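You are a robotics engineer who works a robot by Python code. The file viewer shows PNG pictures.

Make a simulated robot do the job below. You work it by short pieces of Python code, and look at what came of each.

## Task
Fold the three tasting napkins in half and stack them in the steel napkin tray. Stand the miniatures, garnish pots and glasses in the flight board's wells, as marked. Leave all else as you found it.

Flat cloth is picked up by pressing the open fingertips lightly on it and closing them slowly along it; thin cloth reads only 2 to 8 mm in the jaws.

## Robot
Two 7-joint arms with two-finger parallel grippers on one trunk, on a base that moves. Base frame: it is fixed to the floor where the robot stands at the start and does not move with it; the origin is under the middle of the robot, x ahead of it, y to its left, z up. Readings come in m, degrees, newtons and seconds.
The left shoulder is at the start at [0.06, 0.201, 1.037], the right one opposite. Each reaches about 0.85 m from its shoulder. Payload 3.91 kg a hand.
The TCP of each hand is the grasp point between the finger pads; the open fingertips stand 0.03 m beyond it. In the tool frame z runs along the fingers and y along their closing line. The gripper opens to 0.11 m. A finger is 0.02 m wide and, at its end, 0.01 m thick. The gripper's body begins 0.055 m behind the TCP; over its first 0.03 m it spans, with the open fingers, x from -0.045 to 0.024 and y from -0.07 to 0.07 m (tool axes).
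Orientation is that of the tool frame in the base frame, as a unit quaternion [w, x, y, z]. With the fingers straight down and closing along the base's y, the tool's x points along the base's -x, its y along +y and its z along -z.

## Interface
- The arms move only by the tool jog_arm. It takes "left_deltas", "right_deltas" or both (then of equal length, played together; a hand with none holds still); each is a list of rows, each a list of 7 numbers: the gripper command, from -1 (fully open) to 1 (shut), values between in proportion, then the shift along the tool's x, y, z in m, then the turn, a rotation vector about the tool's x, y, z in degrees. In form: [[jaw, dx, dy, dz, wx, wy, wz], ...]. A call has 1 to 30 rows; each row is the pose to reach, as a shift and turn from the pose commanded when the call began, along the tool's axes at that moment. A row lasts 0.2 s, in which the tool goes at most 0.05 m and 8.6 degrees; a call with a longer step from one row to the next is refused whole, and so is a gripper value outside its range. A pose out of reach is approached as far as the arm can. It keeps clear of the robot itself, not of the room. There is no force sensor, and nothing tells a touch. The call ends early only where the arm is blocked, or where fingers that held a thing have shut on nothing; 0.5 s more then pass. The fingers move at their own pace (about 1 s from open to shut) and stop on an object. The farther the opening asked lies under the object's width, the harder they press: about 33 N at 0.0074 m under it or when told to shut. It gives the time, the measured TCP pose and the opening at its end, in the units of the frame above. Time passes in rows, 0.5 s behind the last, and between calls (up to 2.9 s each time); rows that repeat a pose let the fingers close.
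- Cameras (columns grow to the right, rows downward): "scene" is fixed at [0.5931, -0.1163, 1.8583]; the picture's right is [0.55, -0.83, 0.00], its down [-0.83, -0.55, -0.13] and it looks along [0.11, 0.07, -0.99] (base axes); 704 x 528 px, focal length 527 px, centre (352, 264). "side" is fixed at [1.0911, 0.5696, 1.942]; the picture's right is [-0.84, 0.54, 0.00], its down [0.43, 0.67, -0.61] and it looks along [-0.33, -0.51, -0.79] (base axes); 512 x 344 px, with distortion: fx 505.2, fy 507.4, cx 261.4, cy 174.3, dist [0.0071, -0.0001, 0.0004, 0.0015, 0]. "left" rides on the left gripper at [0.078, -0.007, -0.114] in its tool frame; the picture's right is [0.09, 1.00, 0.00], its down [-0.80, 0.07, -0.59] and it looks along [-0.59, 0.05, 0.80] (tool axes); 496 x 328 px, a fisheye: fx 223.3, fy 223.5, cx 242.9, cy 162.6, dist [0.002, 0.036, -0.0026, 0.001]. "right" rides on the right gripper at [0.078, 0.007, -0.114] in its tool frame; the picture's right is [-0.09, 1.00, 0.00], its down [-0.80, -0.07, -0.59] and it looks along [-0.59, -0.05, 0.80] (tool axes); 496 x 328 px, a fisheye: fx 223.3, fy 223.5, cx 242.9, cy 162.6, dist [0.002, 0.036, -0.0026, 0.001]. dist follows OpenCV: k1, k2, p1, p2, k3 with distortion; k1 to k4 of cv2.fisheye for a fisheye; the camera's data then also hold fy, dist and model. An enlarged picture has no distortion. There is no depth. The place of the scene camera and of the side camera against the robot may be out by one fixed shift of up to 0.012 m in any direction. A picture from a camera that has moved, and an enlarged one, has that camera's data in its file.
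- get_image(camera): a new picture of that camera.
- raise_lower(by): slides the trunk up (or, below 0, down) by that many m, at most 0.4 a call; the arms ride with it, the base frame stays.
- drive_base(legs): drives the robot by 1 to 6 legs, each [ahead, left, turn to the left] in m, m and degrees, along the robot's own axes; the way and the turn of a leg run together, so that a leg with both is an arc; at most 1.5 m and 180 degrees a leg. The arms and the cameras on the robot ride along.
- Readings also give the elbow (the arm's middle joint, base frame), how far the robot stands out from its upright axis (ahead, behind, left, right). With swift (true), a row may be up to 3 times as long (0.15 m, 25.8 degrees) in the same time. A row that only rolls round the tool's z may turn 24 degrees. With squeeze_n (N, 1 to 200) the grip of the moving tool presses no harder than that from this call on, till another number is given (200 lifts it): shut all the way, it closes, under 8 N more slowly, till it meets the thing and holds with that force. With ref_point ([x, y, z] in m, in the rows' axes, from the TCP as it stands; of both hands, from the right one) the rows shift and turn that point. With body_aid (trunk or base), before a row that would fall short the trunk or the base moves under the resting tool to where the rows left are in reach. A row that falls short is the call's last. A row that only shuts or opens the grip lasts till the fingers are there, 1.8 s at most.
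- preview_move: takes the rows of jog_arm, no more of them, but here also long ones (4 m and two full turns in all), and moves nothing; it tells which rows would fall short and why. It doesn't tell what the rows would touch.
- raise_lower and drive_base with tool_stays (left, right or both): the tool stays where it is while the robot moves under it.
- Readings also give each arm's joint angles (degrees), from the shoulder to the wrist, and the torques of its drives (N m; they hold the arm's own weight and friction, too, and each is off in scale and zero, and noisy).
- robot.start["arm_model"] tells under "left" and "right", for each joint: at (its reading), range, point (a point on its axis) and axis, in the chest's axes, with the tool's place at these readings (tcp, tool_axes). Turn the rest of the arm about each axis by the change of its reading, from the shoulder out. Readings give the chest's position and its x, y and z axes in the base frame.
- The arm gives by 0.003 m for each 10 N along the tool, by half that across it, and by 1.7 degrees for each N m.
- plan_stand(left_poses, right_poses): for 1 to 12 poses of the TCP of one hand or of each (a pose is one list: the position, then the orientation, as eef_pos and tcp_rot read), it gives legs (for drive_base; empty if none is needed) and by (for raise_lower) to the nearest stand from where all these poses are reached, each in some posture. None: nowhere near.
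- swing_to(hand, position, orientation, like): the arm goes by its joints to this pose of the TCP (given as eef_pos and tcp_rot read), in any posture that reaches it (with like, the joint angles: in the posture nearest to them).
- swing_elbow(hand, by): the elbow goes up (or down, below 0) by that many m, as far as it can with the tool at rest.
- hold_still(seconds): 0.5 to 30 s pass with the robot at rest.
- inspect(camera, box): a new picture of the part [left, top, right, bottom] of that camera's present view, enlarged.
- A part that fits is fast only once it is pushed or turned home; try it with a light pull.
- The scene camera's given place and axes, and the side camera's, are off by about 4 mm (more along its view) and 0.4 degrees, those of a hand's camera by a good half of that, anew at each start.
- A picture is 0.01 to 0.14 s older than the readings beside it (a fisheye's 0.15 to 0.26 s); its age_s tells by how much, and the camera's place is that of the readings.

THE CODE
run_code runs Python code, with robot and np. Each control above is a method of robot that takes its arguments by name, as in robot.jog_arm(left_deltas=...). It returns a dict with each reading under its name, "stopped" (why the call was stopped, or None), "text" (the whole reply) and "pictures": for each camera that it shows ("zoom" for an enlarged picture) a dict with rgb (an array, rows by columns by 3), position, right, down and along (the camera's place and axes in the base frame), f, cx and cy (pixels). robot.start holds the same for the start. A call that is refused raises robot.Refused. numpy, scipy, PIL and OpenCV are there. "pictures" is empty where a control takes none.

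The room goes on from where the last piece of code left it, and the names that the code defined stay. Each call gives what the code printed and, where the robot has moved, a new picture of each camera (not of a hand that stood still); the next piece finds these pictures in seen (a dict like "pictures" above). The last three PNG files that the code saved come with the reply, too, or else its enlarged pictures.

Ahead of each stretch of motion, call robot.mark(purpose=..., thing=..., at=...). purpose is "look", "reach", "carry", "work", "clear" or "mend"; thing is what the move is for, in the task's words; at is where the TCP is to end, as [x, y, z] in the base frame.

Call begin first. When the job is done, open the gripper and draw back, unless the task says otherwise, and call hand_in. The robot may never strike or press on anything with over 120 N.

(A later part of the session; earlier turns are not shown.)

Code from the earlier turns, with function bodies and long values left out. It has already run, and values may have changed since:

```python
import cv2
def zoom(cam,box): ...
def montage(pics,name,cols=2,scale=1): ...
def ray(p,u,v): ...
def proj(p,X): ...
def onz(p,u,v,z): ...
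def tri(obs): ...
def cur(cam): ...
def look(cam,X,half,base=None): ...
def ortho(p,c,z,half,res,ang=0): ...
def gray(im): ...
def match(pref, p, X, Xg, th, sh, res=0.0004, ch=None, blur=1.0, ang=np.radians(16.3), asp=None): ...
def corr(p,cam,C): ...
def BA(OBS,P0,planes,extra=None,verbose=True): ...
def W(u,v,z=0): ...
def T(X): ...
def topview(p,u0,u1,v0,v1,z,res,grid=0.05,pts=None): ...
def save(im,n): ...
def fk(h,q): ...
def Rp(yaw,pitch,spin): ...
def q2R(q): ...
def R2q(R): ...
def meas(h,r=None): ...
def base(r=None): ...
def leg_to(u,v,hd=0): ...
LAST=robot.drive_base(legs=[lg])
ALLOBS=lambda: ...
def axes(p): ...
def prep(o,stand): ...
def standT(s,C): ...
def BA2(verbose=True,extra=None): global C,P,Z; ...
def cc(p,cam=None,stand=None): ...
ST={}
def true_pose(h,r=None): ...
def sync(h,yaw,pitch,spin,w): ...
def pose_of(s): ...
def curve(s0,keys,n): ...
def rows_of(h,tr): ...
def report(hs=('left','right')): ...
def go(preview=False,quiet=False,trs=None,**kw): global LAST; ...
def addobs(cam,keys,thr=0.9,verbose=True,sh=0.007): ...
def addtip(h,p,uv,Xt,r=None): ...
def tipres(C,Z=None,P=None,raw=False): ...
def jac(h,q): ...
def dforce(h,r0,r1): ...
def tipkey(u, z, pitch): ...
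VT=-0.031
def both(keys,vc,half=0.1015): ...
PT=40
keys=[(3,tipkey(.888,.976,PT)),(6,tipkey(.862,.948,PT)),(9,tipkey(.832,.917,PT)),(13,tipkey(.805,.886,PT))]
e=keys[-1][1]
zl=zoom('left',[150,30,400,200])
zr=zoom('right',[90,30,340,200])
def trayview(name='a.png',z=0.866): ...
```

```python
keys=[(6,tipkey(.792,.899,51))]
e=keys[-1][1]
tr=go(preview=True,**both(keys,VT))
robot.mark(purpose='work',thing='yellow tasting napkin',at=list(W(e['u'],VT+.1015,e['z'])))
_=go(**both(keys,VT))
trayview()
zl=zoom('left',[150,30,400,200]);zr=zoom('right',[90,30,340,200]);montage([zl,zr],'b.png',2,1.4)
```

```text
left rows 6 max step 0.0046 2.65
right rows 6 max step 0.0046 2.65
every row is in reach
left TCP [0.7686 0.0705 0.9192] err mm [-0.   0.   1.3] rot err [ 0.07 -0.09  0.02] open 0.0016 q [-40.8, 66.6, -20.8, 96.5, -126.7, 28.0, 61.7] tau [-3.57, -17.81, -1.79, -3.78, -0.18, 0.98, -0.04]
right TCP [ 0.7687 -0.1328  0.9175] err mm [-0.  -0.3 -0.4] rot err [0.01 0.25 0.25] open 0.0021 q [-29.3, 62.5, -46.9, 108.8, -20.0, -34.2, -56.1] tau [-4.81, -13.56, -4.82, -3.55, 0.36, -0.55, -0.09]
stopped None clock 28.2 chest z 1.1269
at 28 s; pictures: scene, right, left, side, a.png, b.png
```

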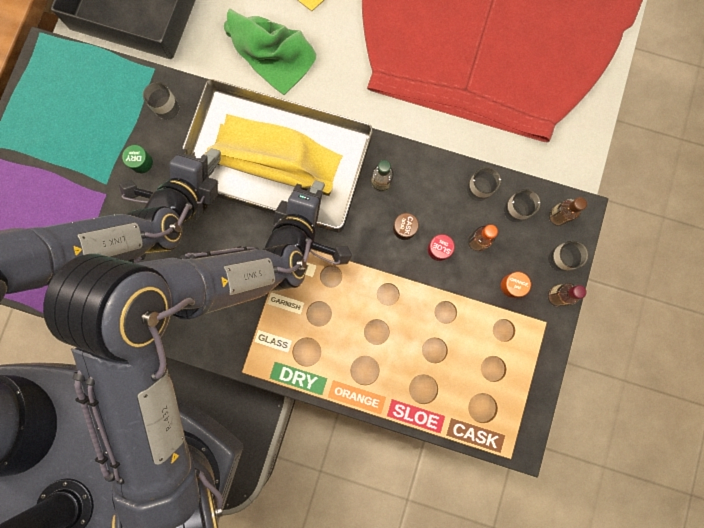

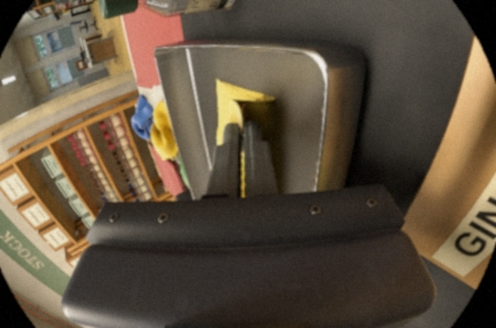

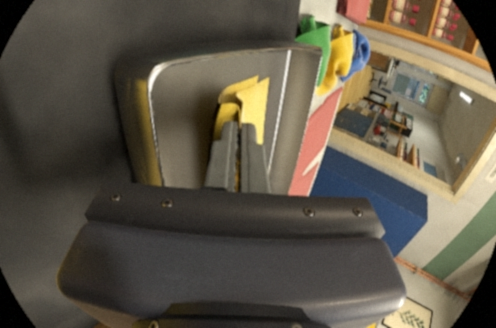

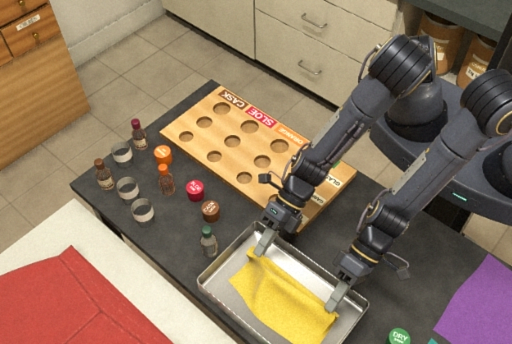

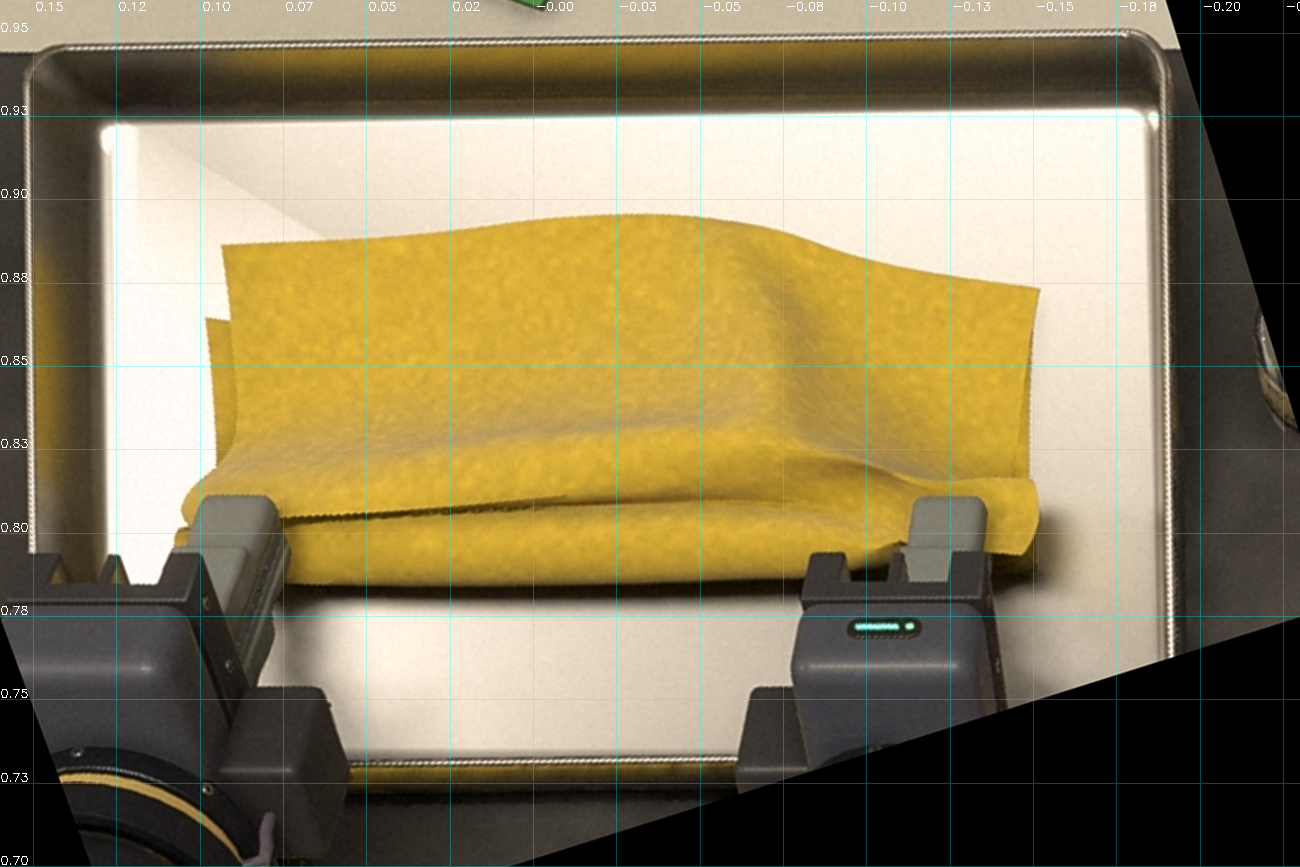

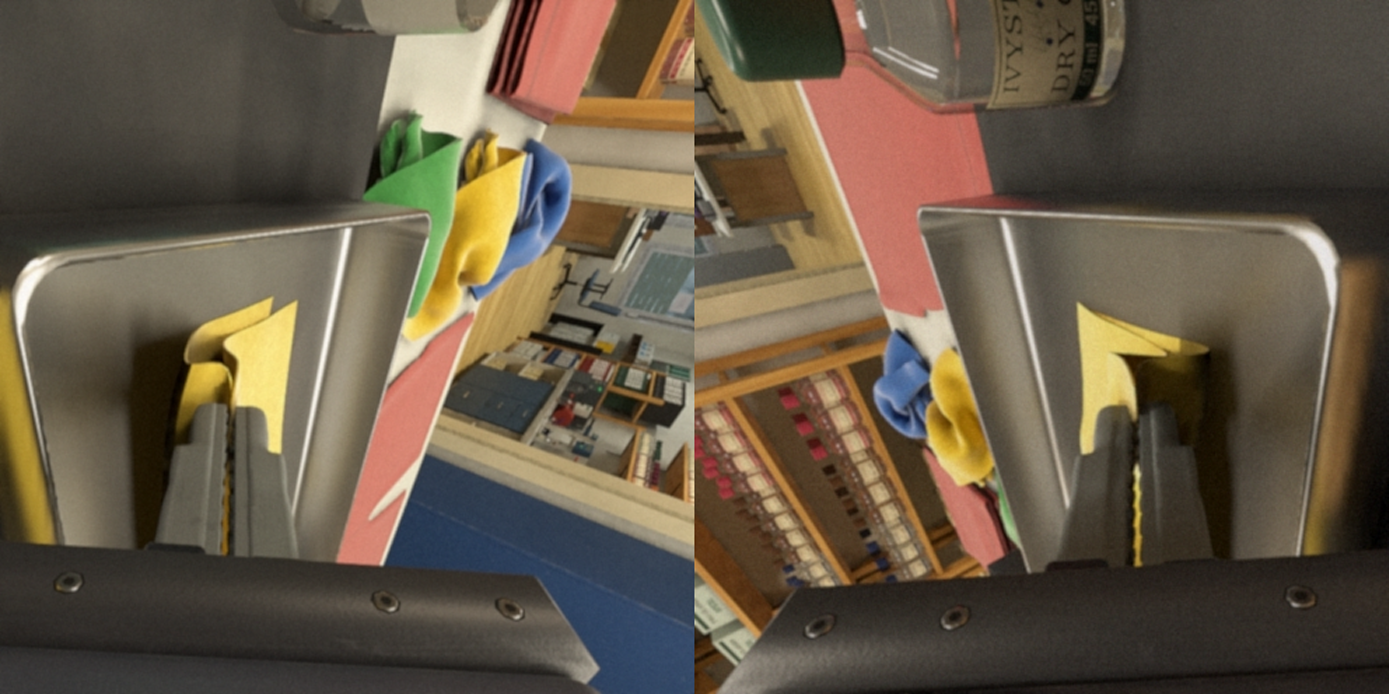

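```python
e=tipkey(.745,.955,51)
robot.mark(purpose='clear',thing='yellow tasting napkin',at=list(W(e['u'],VT+.1015,e['z'])))
s0=ST['left']
keys=[(1,dict(w=.018)),(2,dict(u=s0['u'],z=s0['z'],w=.018)),(9,{**e,'w':.018})]
_=go(**both(keys,VT))
trayview()
save(cv2.resize(zoom('side',[215,235,365,344])['rgb'],None,fx=2.4,fy=2.4),'b.png')
```

```text
left TCP [0.7213 0.0706 0.9751] err mm [-0.4  0.1  1.2] rot err [-0.32 -0.25  0.04] open 0.0176 q [-49.1, 56.7, -23.3, 107.3, -121.3, 27.9, 59.6] tau [-4.03, -16.23, -1.33, -3.93, -0.28, 0.72, -0.11]
right TCP [ 0.7218 -0.1327  0.9735] err mm [ 0.1 -0.2 -0.4] rot err [-0.02  0.36 -0.22] open 0.0181 q [-37.1, 51.1, -51.4, 120.2, -21.8, -32.4, -58.2] tau [-5.24, -11.29, -3.73, -3.47, 0.1, -0.84, -0.15]
stopped None clock 31.0 chest z 1.1271
at 31 s; pictures: scene, right, left, side, a.png, b.png
```

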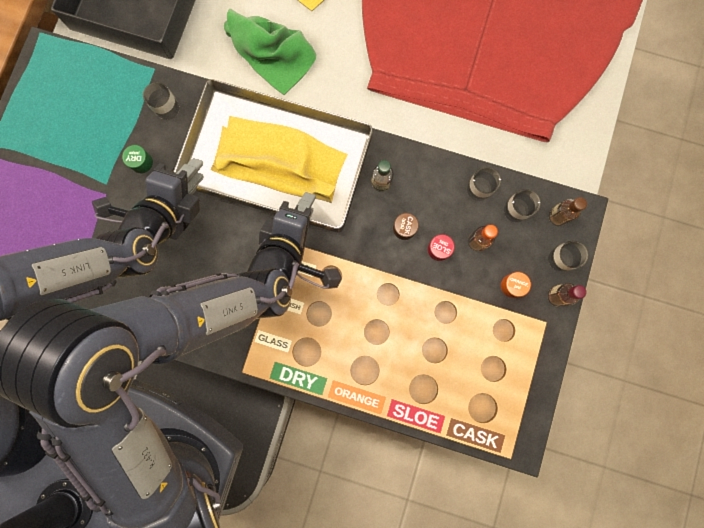

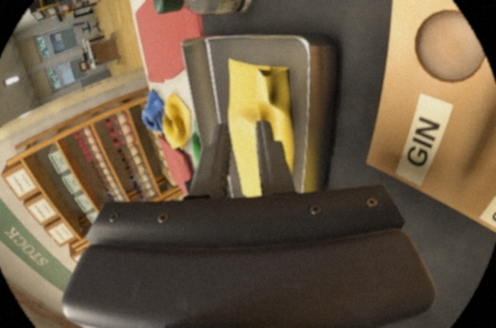

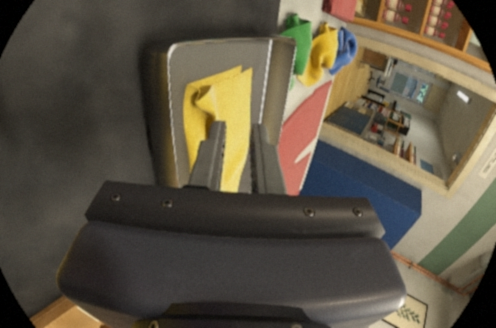

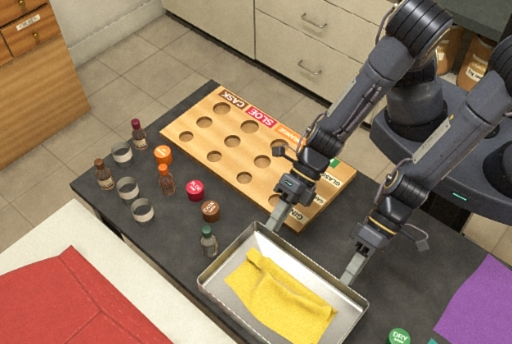

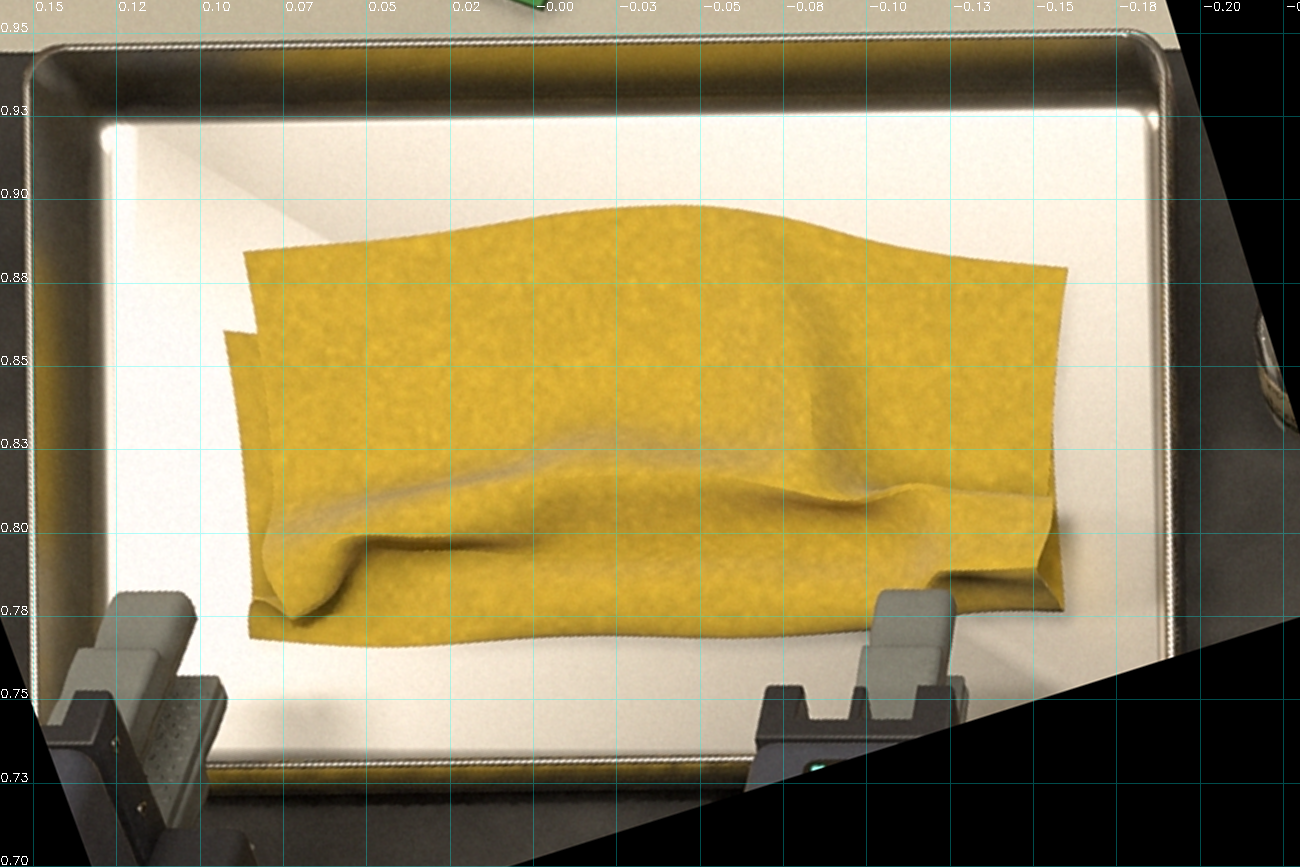

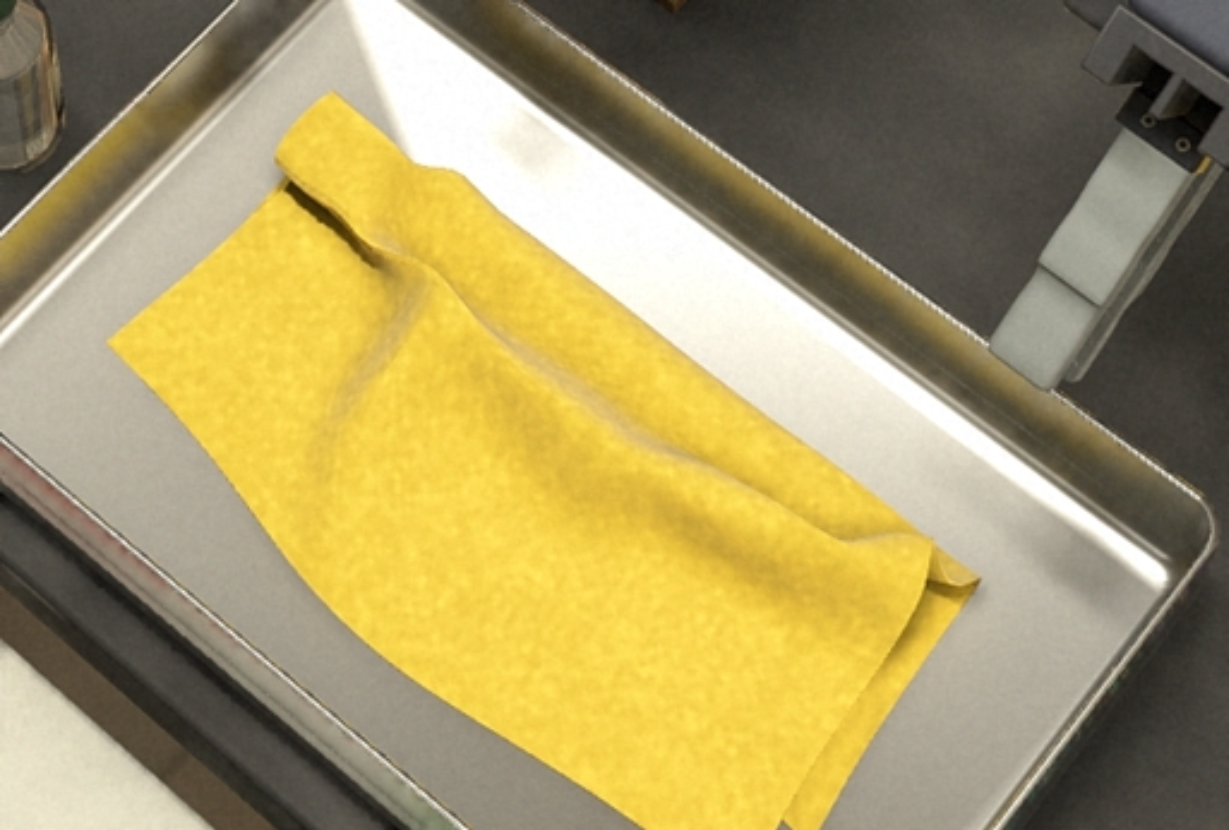

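```python
zl=zoom('left',[170,50,270,150]);zr=zoom('right',[210,40,310,140]);zl['cam']='left';zr['cam']='right';montage([zl,zr],'a.png',2,1.4)
za_=zoom('side',[225,235,310,292]);zb_=zoom('side',[275,280,360,337]);za_['cam']=zb_['cam']='side';montage([za_,zb_],'b.png',2,1.35)
zs_=zoom('scene',[185,105,302,193]);zt_=zoom('scene',[260,130,377,218]);zs_['cam']=zt_['cam']='scene';montage([zs_,zt_],'c.png',2)
```

```text
at 31 s; pictures: a.png, b.png, c.png
```

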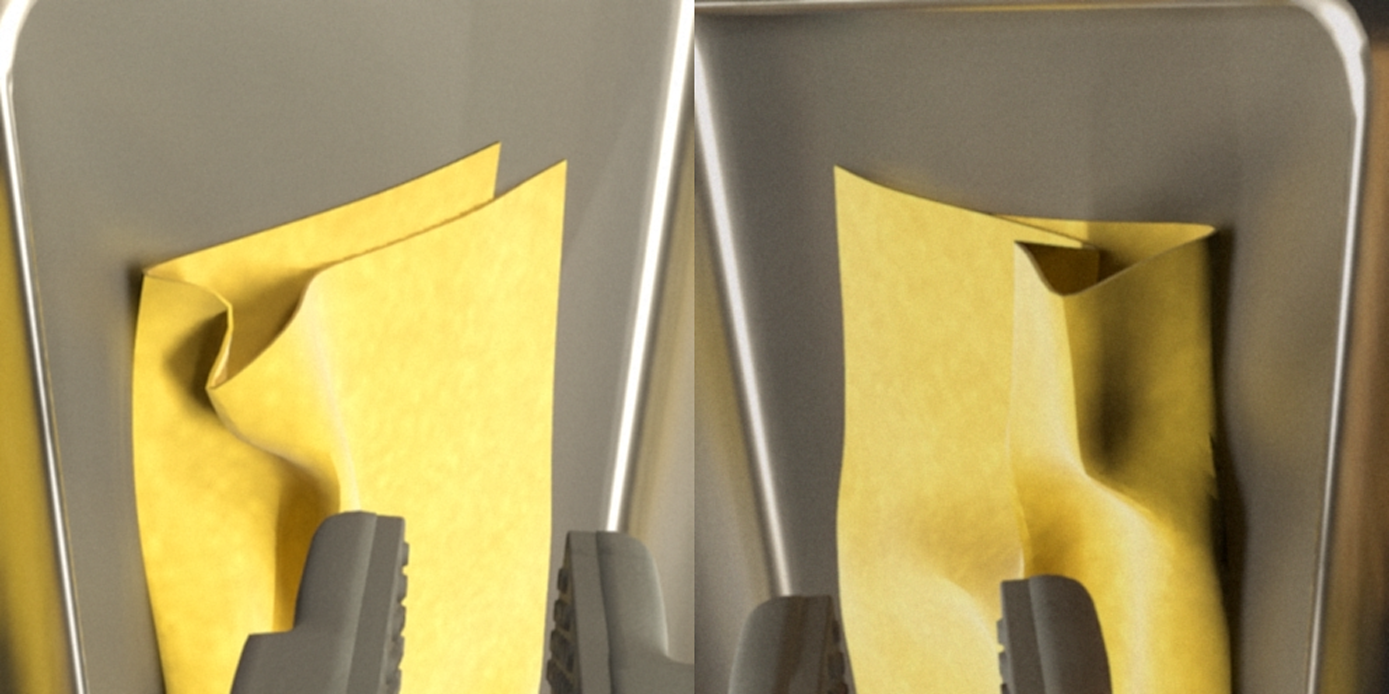

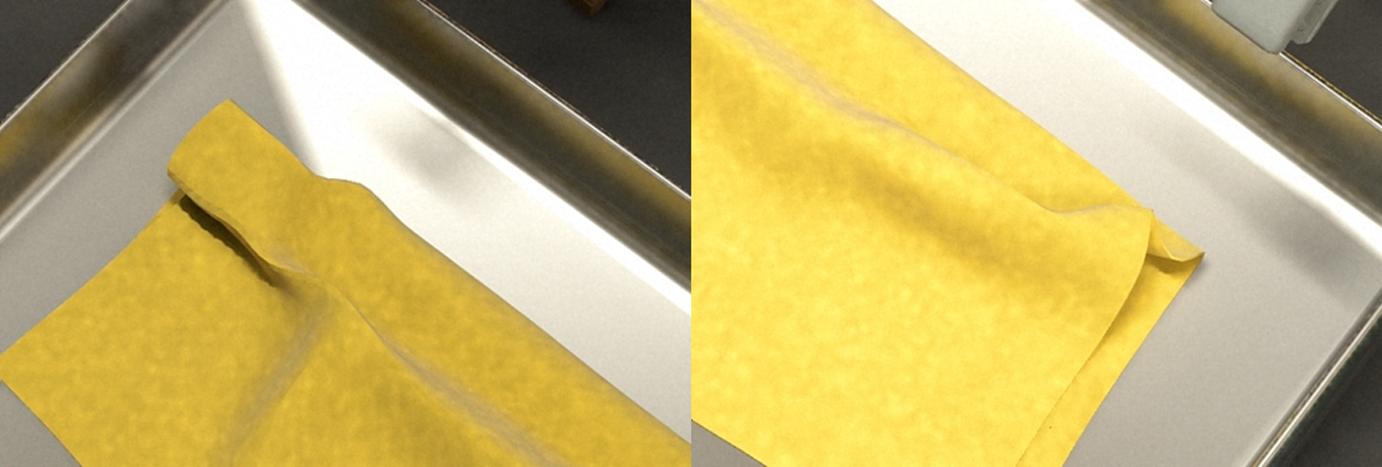

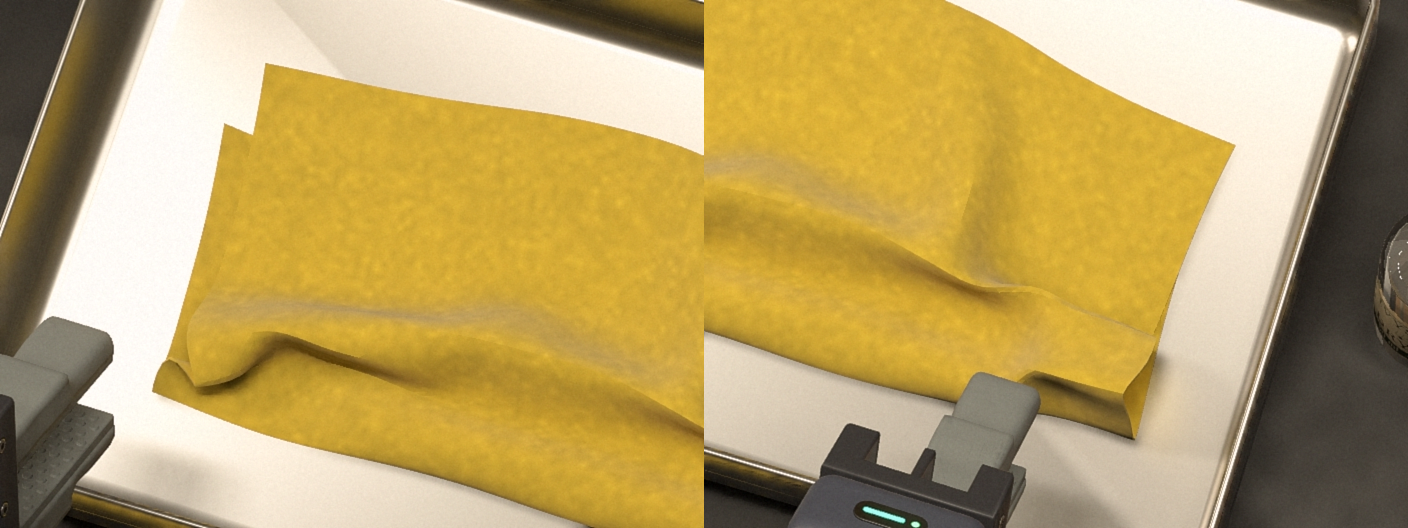

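```python
def t3(*o):
    X,e=tri([(cc(p),u,v) for p,u,v in o]);return T(X),e
print('L peak',t3((zl,208/1.4,387/1.4),(zb_,(1153-691)/1.35,209/1.35),(zs_,198,386)))
print('L valley',t3((zl,230/1.4,305/1.4),(zb_,(1185-691)/1.35,261/1.35),(zs_,172,360)))
print('L fold',t3((zl,144/1.4,272/1.4),(zb_,(1203-691)/1.35,254/1.35),(zs_,153,391)))
print('L top corner',t3((zl,566/1.4,160/1.4),(zs_,266,64)),'L bot corner',t3((zl,500/1.4,143/1.4),(zs_,224,124)))
print('R peak',t3((zr,(1062-694.4)/1.4,295/1.4),(za_,229/1.35,99/1.35),(zt_,1122-704,391)))
print('R overhang',t3((zr,(1015-694.4)/1.4,241/1.4),(za_,168/1.35,172/1.35),(zt_,1153-704,336)))
print('R fold',t3((zr,(1215-694.4)/1.4,230/1.4),(zt_,1135-704,438)))
print('R top corner',t3((zr,(834-694.4)/1.4,166/1.4),(zt_,1235-704,145)))
```

```text
L peak (array([0.7702, 0.0669, 0.8774]), [0.0015, 0.0004, 0.0018])
L valley (array([0.7761, 0.0798, 0.8756]), [0.0017, 0.0024, 0.0019])
L fold (array([0.7669, 0.0834, 0.8668]), [0.0015, 0.0003, 0.0017])
L top corner (array([0.8843, 0.0867, 0.8631]), [0.0013, 0.0013]) L bot corner (array([0.8605, 0.0928, 0.8633]), [0.0015, 0.0015])
R peak (array([ 0.7828, -0.1551,  0.8951]), [0.0015, 0.0008, 0.0012])
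R overhang (array([ 0.8066, -0.1574,  0.8822]), [0.0016, 0.0006, 0.0011])
R fold (array([ 0.7773, -0.1599,  0.8665]), [0.0007, 0.0007])
R top corner (array([ 0.8798, -0.1613,  0.866 ]), [0.001, 0.001])
at 31 s; pictures: none, as the robot has not moved
```

```python
VS=-0.0365
k1=tipkey(.832,.872,12);k2=tipkey(.772,.870,0)
keys=[(6,dict(w=.006)),(7,dict(z=tipkey(.83,.915,22)['z'])),(9,dict(u=k1['u'],v=VS)),(11,dict(z=k1['z'],pitch=12,u=k1['u']-.002)),(18,k2)]
tr=go(preview=True,**both(keys,VT))
for s in tr['right']: print(np.round([s['u']+.03*np.sin(np.radians(s['pitch'])),s['z']-.03*np.cos(np.radians(s['pitch'])),s['pitch']],3))
robot.mark(purpose='mend',thing='fold of the yellow tasting napkin',at=list(W(k2['u'],VS+.1015,k2['z'])))
_=go(**both(keys,VT))
zl=zoom('left',[150,50,350,200]);zr=zoom('right',[140,50,340,200]);montage([zl,zr],'a.png',2,1.4)
save(cv2.resize(zoom('side',[215,235,365,344])['rgb'],None,fx=2.4,fy=2.4),'b.png')
```

```text
left rows 18 max step 0.0182 4.83
right rows 18 max step 0.0182 4.83
every row is in reach
[ 0.748  0.954 50.278]
[ 0.757  0.95  48.271]
[ 0.77   0.945 45.22 ]
[ 0.785  0.939 41.365]
[ 0.8    0.932 36.945]
[ 0.815  0.924 32.2  ]
[ 0.826  0.916 27.37 ]
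[ 0.834  0.905 22.695]
[ 0.835  0.891 18.415]
[ 0.833  0.878 14.77 ]
[ 0.83   0.872 12.   ]
[0.825 0.871 9.68 ]
[0.816 0.871 7.322]
[0.805 0.871 5.07 ]
[0.793 0.87  3.068]
[0.782 0.87  1.459]
[0.775 0.87  0.389]
[0.772 0.87  0.   ]
left TCP [0.7726 0.0654 0.9014] err mm [0.6 0.4 1.4] rot err [-0.14 -0.39  0.06] open 0.0073 q [-13.7, 73.0, 14.5, 56.4, -37.2, 63.3, -50.3] tau [-6.45, -21.35, 2.71, -4.67, -0.06, 0.04, -0.05]
right TCP [ 0.7721 -0.1387  0.8996] err mm [ 0.1 -0.7 -0.4] rot err [ 0.16 -0.02 -0.19] open 0.006 q [5.8, 58.0, 5.9, 70.0, -30.9, 55.1, -74.1] tau [-6.74, -17.37, 0.85, -5.27, -0.17, -0.03, -0.08]
stopped None clock 35.2 chest z 1.126
at 35 s; pictures: scene, right, left, side, a.png, b.png
```

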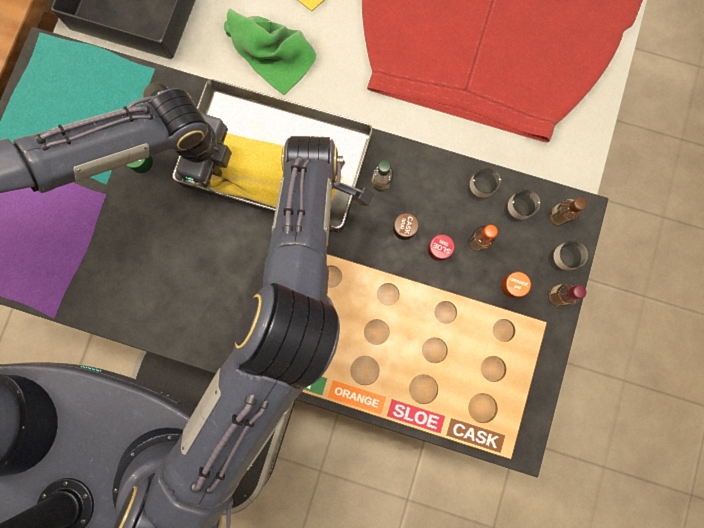

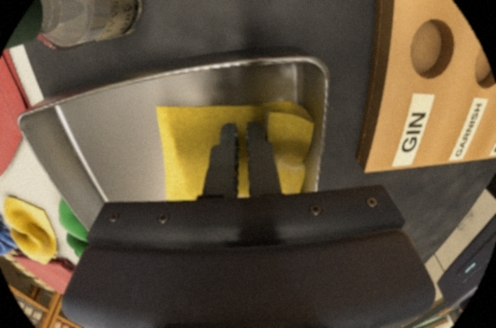

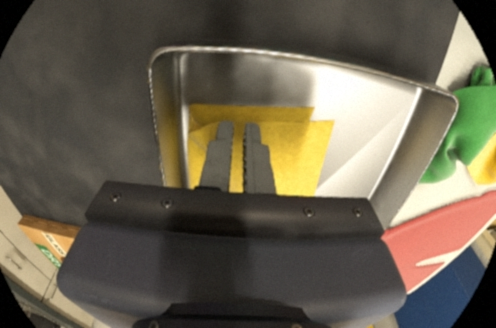

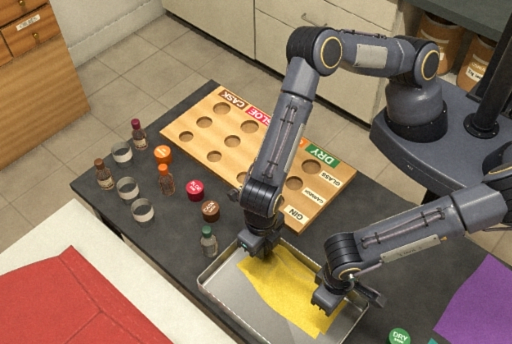

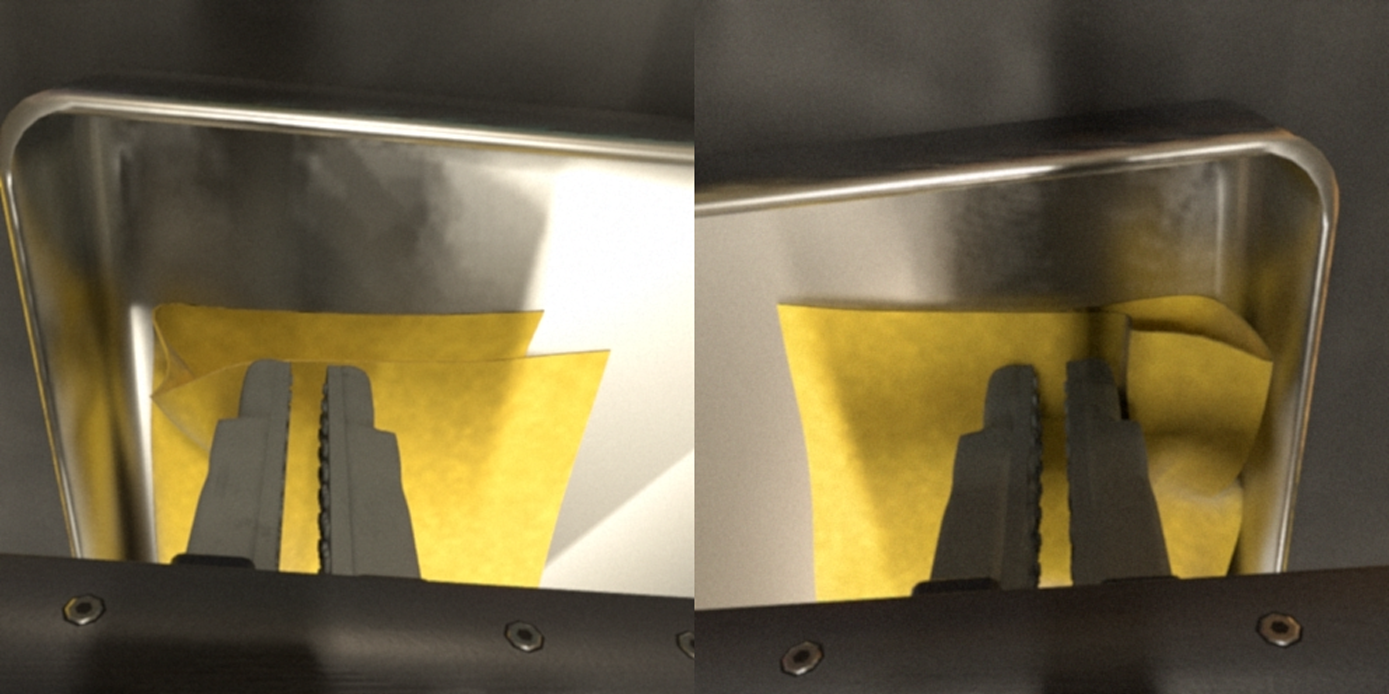

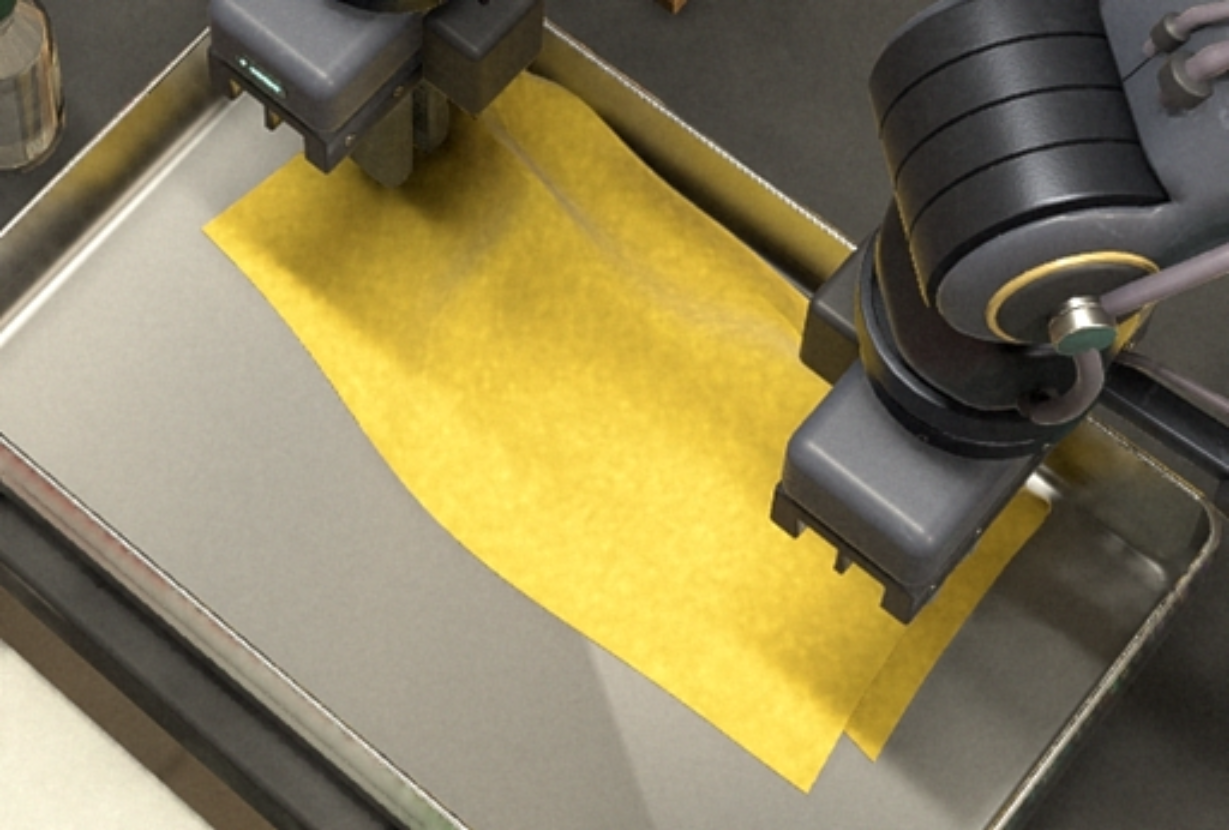

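```python
trayview('c.png')
zl=zoom('left',[170,80,270,180]);zr=zoom('right',[230,80,330,180]);zl['cam']='left';zr['cam']='right';montage([zl,zr],'a.png',2,1.4)
for h,b in(('left',[150,60,350,200]),('right',[140,60,340,200])):
    z=zoom(h,b);z['cam']=h
    im=topview(cc(z),0.71,0.88,*( (0.02,0.13) if h=='left' else (-0.2,-0.09)),0.865,0.0002,grid=0.01)
    if h=='left': ims=[im]
    else: ims.append(im)
montage(ims,'b.png',2)
```

```text
at 35 s; pictures: c.png, a.png, b.png
```

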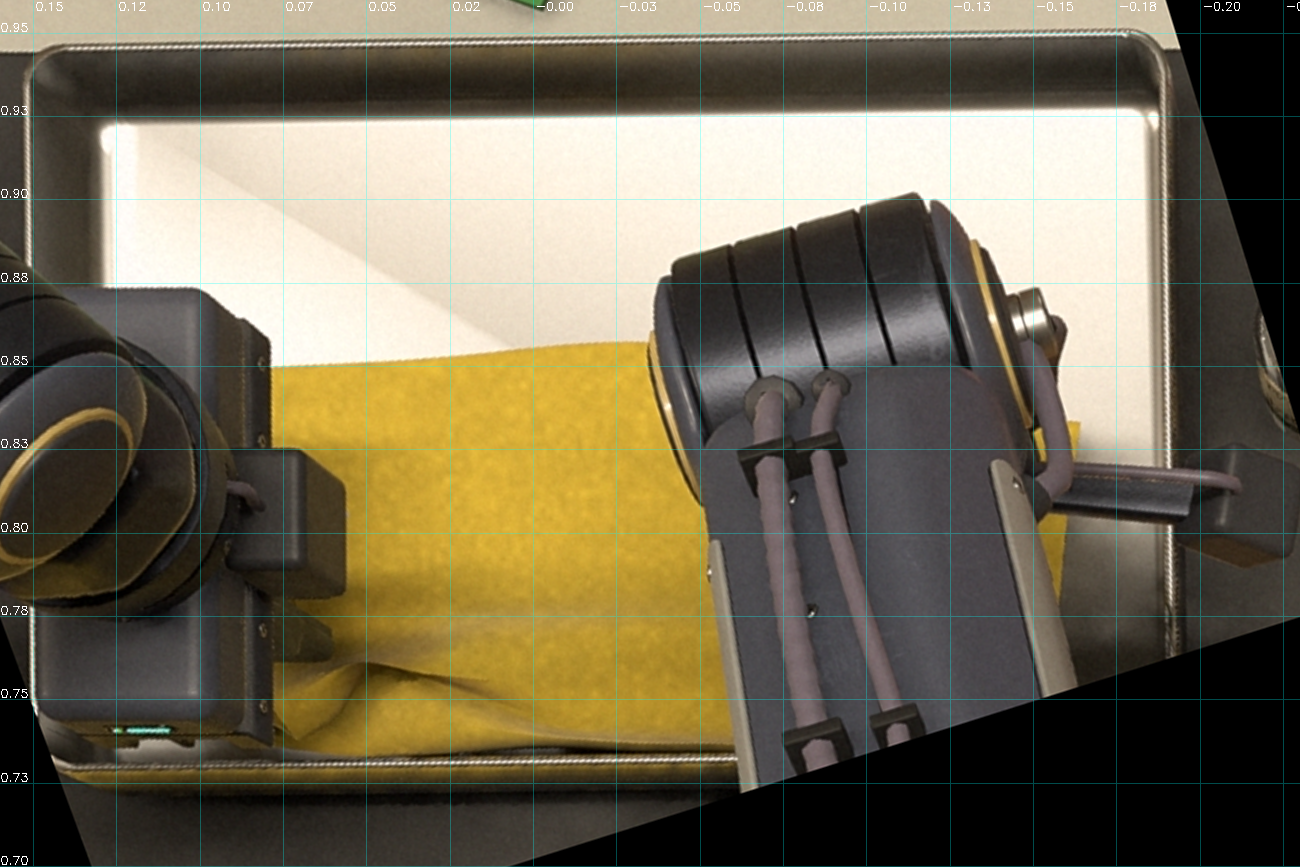

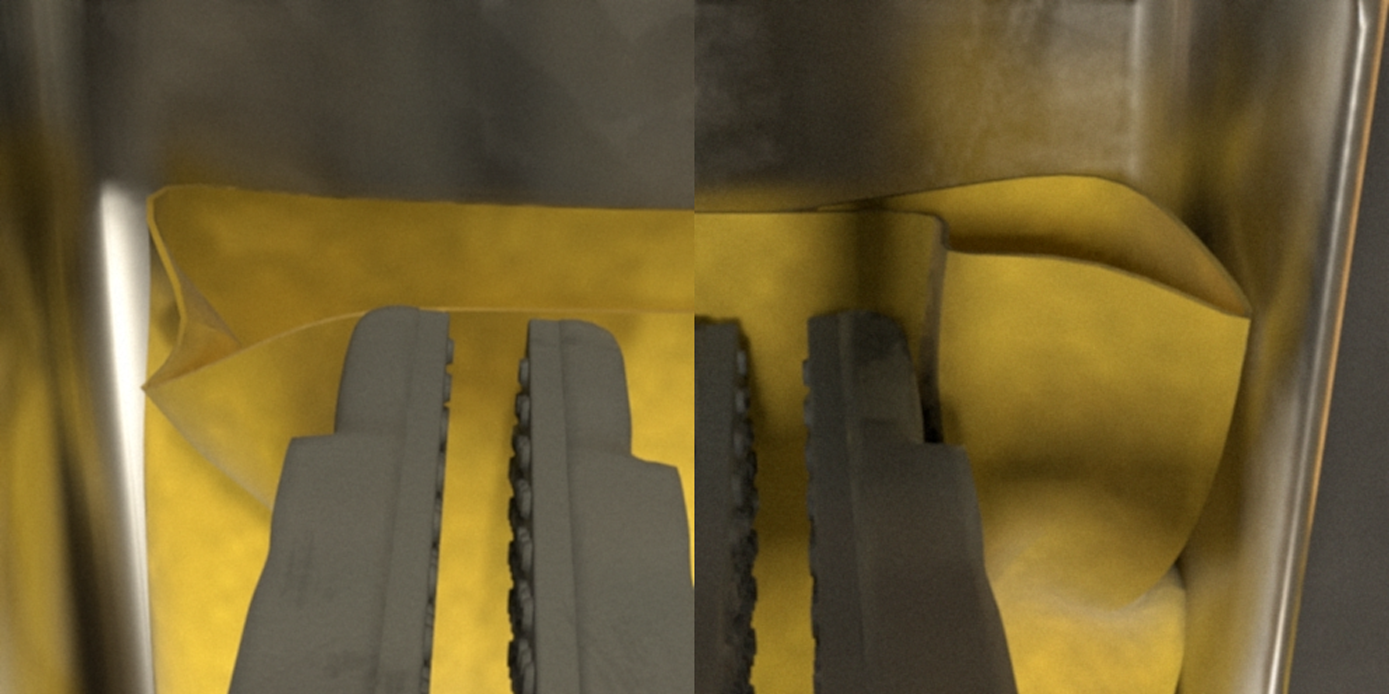

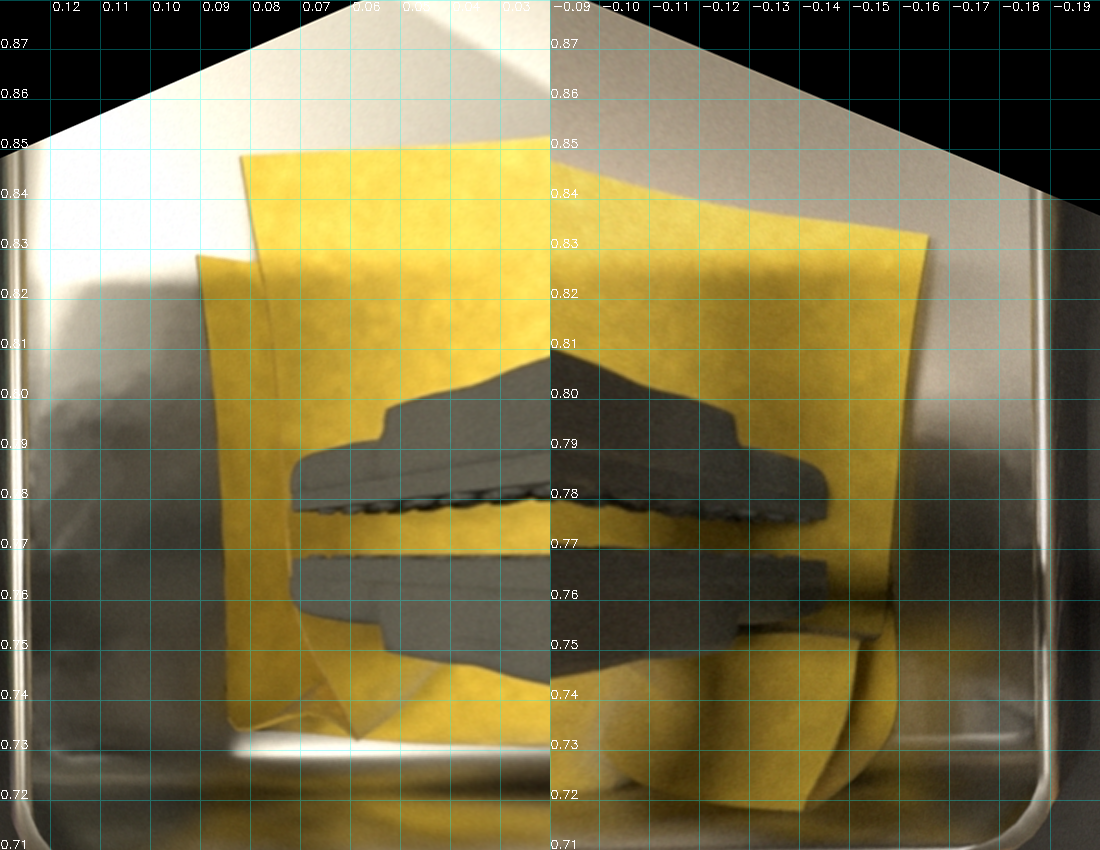

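```python
r1=LAST
robot.mark(purpose='mend',thing='fold of the yellow tasting napkin',at=list(W(.80,VS+.1015,.893)))
_=go(left=[(3,dict(z=.8915))],right=[(3,dict(z=.8928))])
for h in('left','right'): print(h,dforce(h,r1,LAST))
```

```text
left TCP [0.7718 0.0651 0.895 ] err mm [-0.2  0.1  3.5] rot err [-0.14 -0.39  0.22] open 0.0 q [-13.6, 73.8, 14.3, 56.1, -37.4, 62.8, -50.2] tau [-5.34, -17.93, 1.61, -3.26, -0.11, -0.19, -0.01]
right TCP [ 0.7718 -0.1385  0.896 ] err mm [-0.2 -0.5  3.2] rot err [-0.02 -0.16 -0.19] open 0.006 q [5.8, 58.6, 5.7, 69.8, -31.0, 54.7, -74.0] tau [-5.46, -13.46, 0.02, -3.77, -0.12, -0.15, -0.09]
stopped None clock 36.6 chest z 1.1261
left [-0.5592  0.1597  6.7144]
right [-0.7039 -0.242   7.9891]
at 37 s; pictures: scene, right, left, side
```

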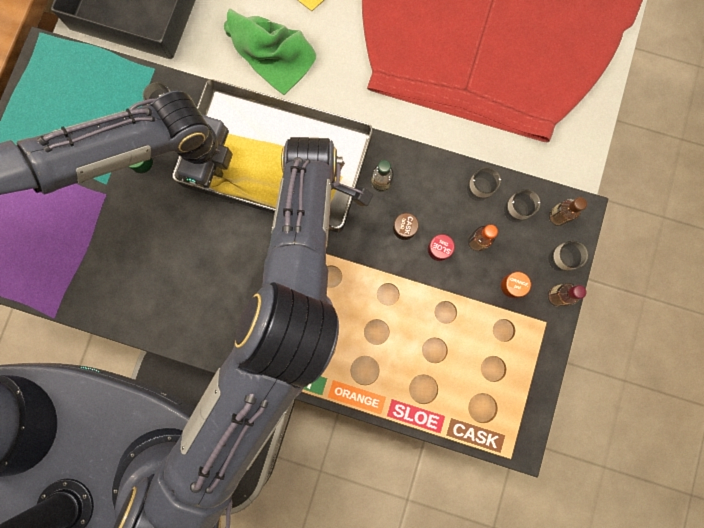

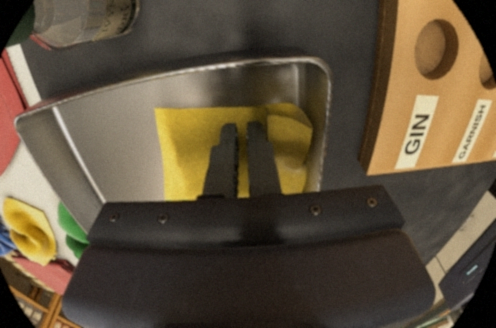

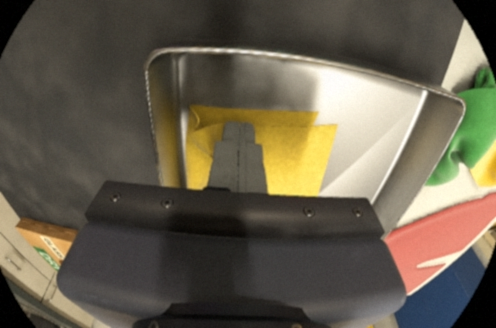

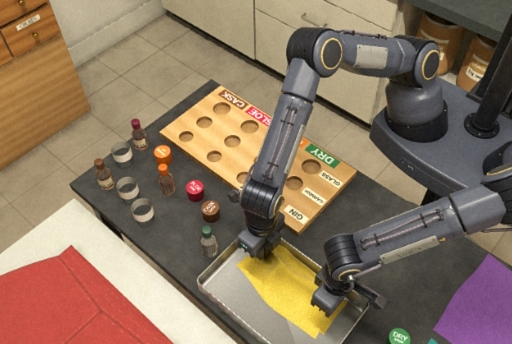

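```python
_=go(left=[(1,dict(z=.8927,u=.772)),(6,dict(u=.790))],right=[(1,dict(z=.8948,u=.772)),(6,dict(u=.790))])
for h in('left','right'): print(h,dforce(h,r1,LAST))
def ends(name='b.png',z0=0.865):
    ims=[]
    for h,b in(('left',[140,50,360,200]),('right',[130,50,350,200])):
        z=zoom(h,b);z['cam']=h
        ims.append(topview(cc(z),0.71,0.92,*( (0.0,0.14) if h=='left' else (-0.21,-0.07)),z0,0.00025,grid=0.01))
    montage(ims,name,2)
ends()
zl=zoom('left',[170,80,270,180]);zr=zoom('right',[230,80,330,180]);montage([zl,zr],'a.png',2,1.4)
```

```text
left TCP [0.7899 0.0658 0.8951] err mm [-0.1  0.8  2.4] rot err [-0.21 -0.3   0.22] open 0.0059 q [-13.6, 76.4, 14.6, 49.6, -36.8, 65.8, -53.0] tau [-6.3, -20.74, 2.1, -4.38, -0.15, -0.1, -0.06]
right TCP [ 0.7899 -0.1388  0.8961] err mm [-0.1 -0.8  1.3] rot err [ 0.16 -0.02 -0.19] open 0.006 q [5.8, 61.2, 6.2, 64.0, -30.5, 57.7, -75.6] tau [-6.08, -15.71, 0.39, -4.59, -0.16, -0.22, -0.11]
stopped None clock 38.4 chest z 1.126
left [-0.3464 -0.1549  1.3843]
right [-0.4851  0.086   3.5063]
at 38 s; pictures: scene, right, left, side, b.png, a.png
```

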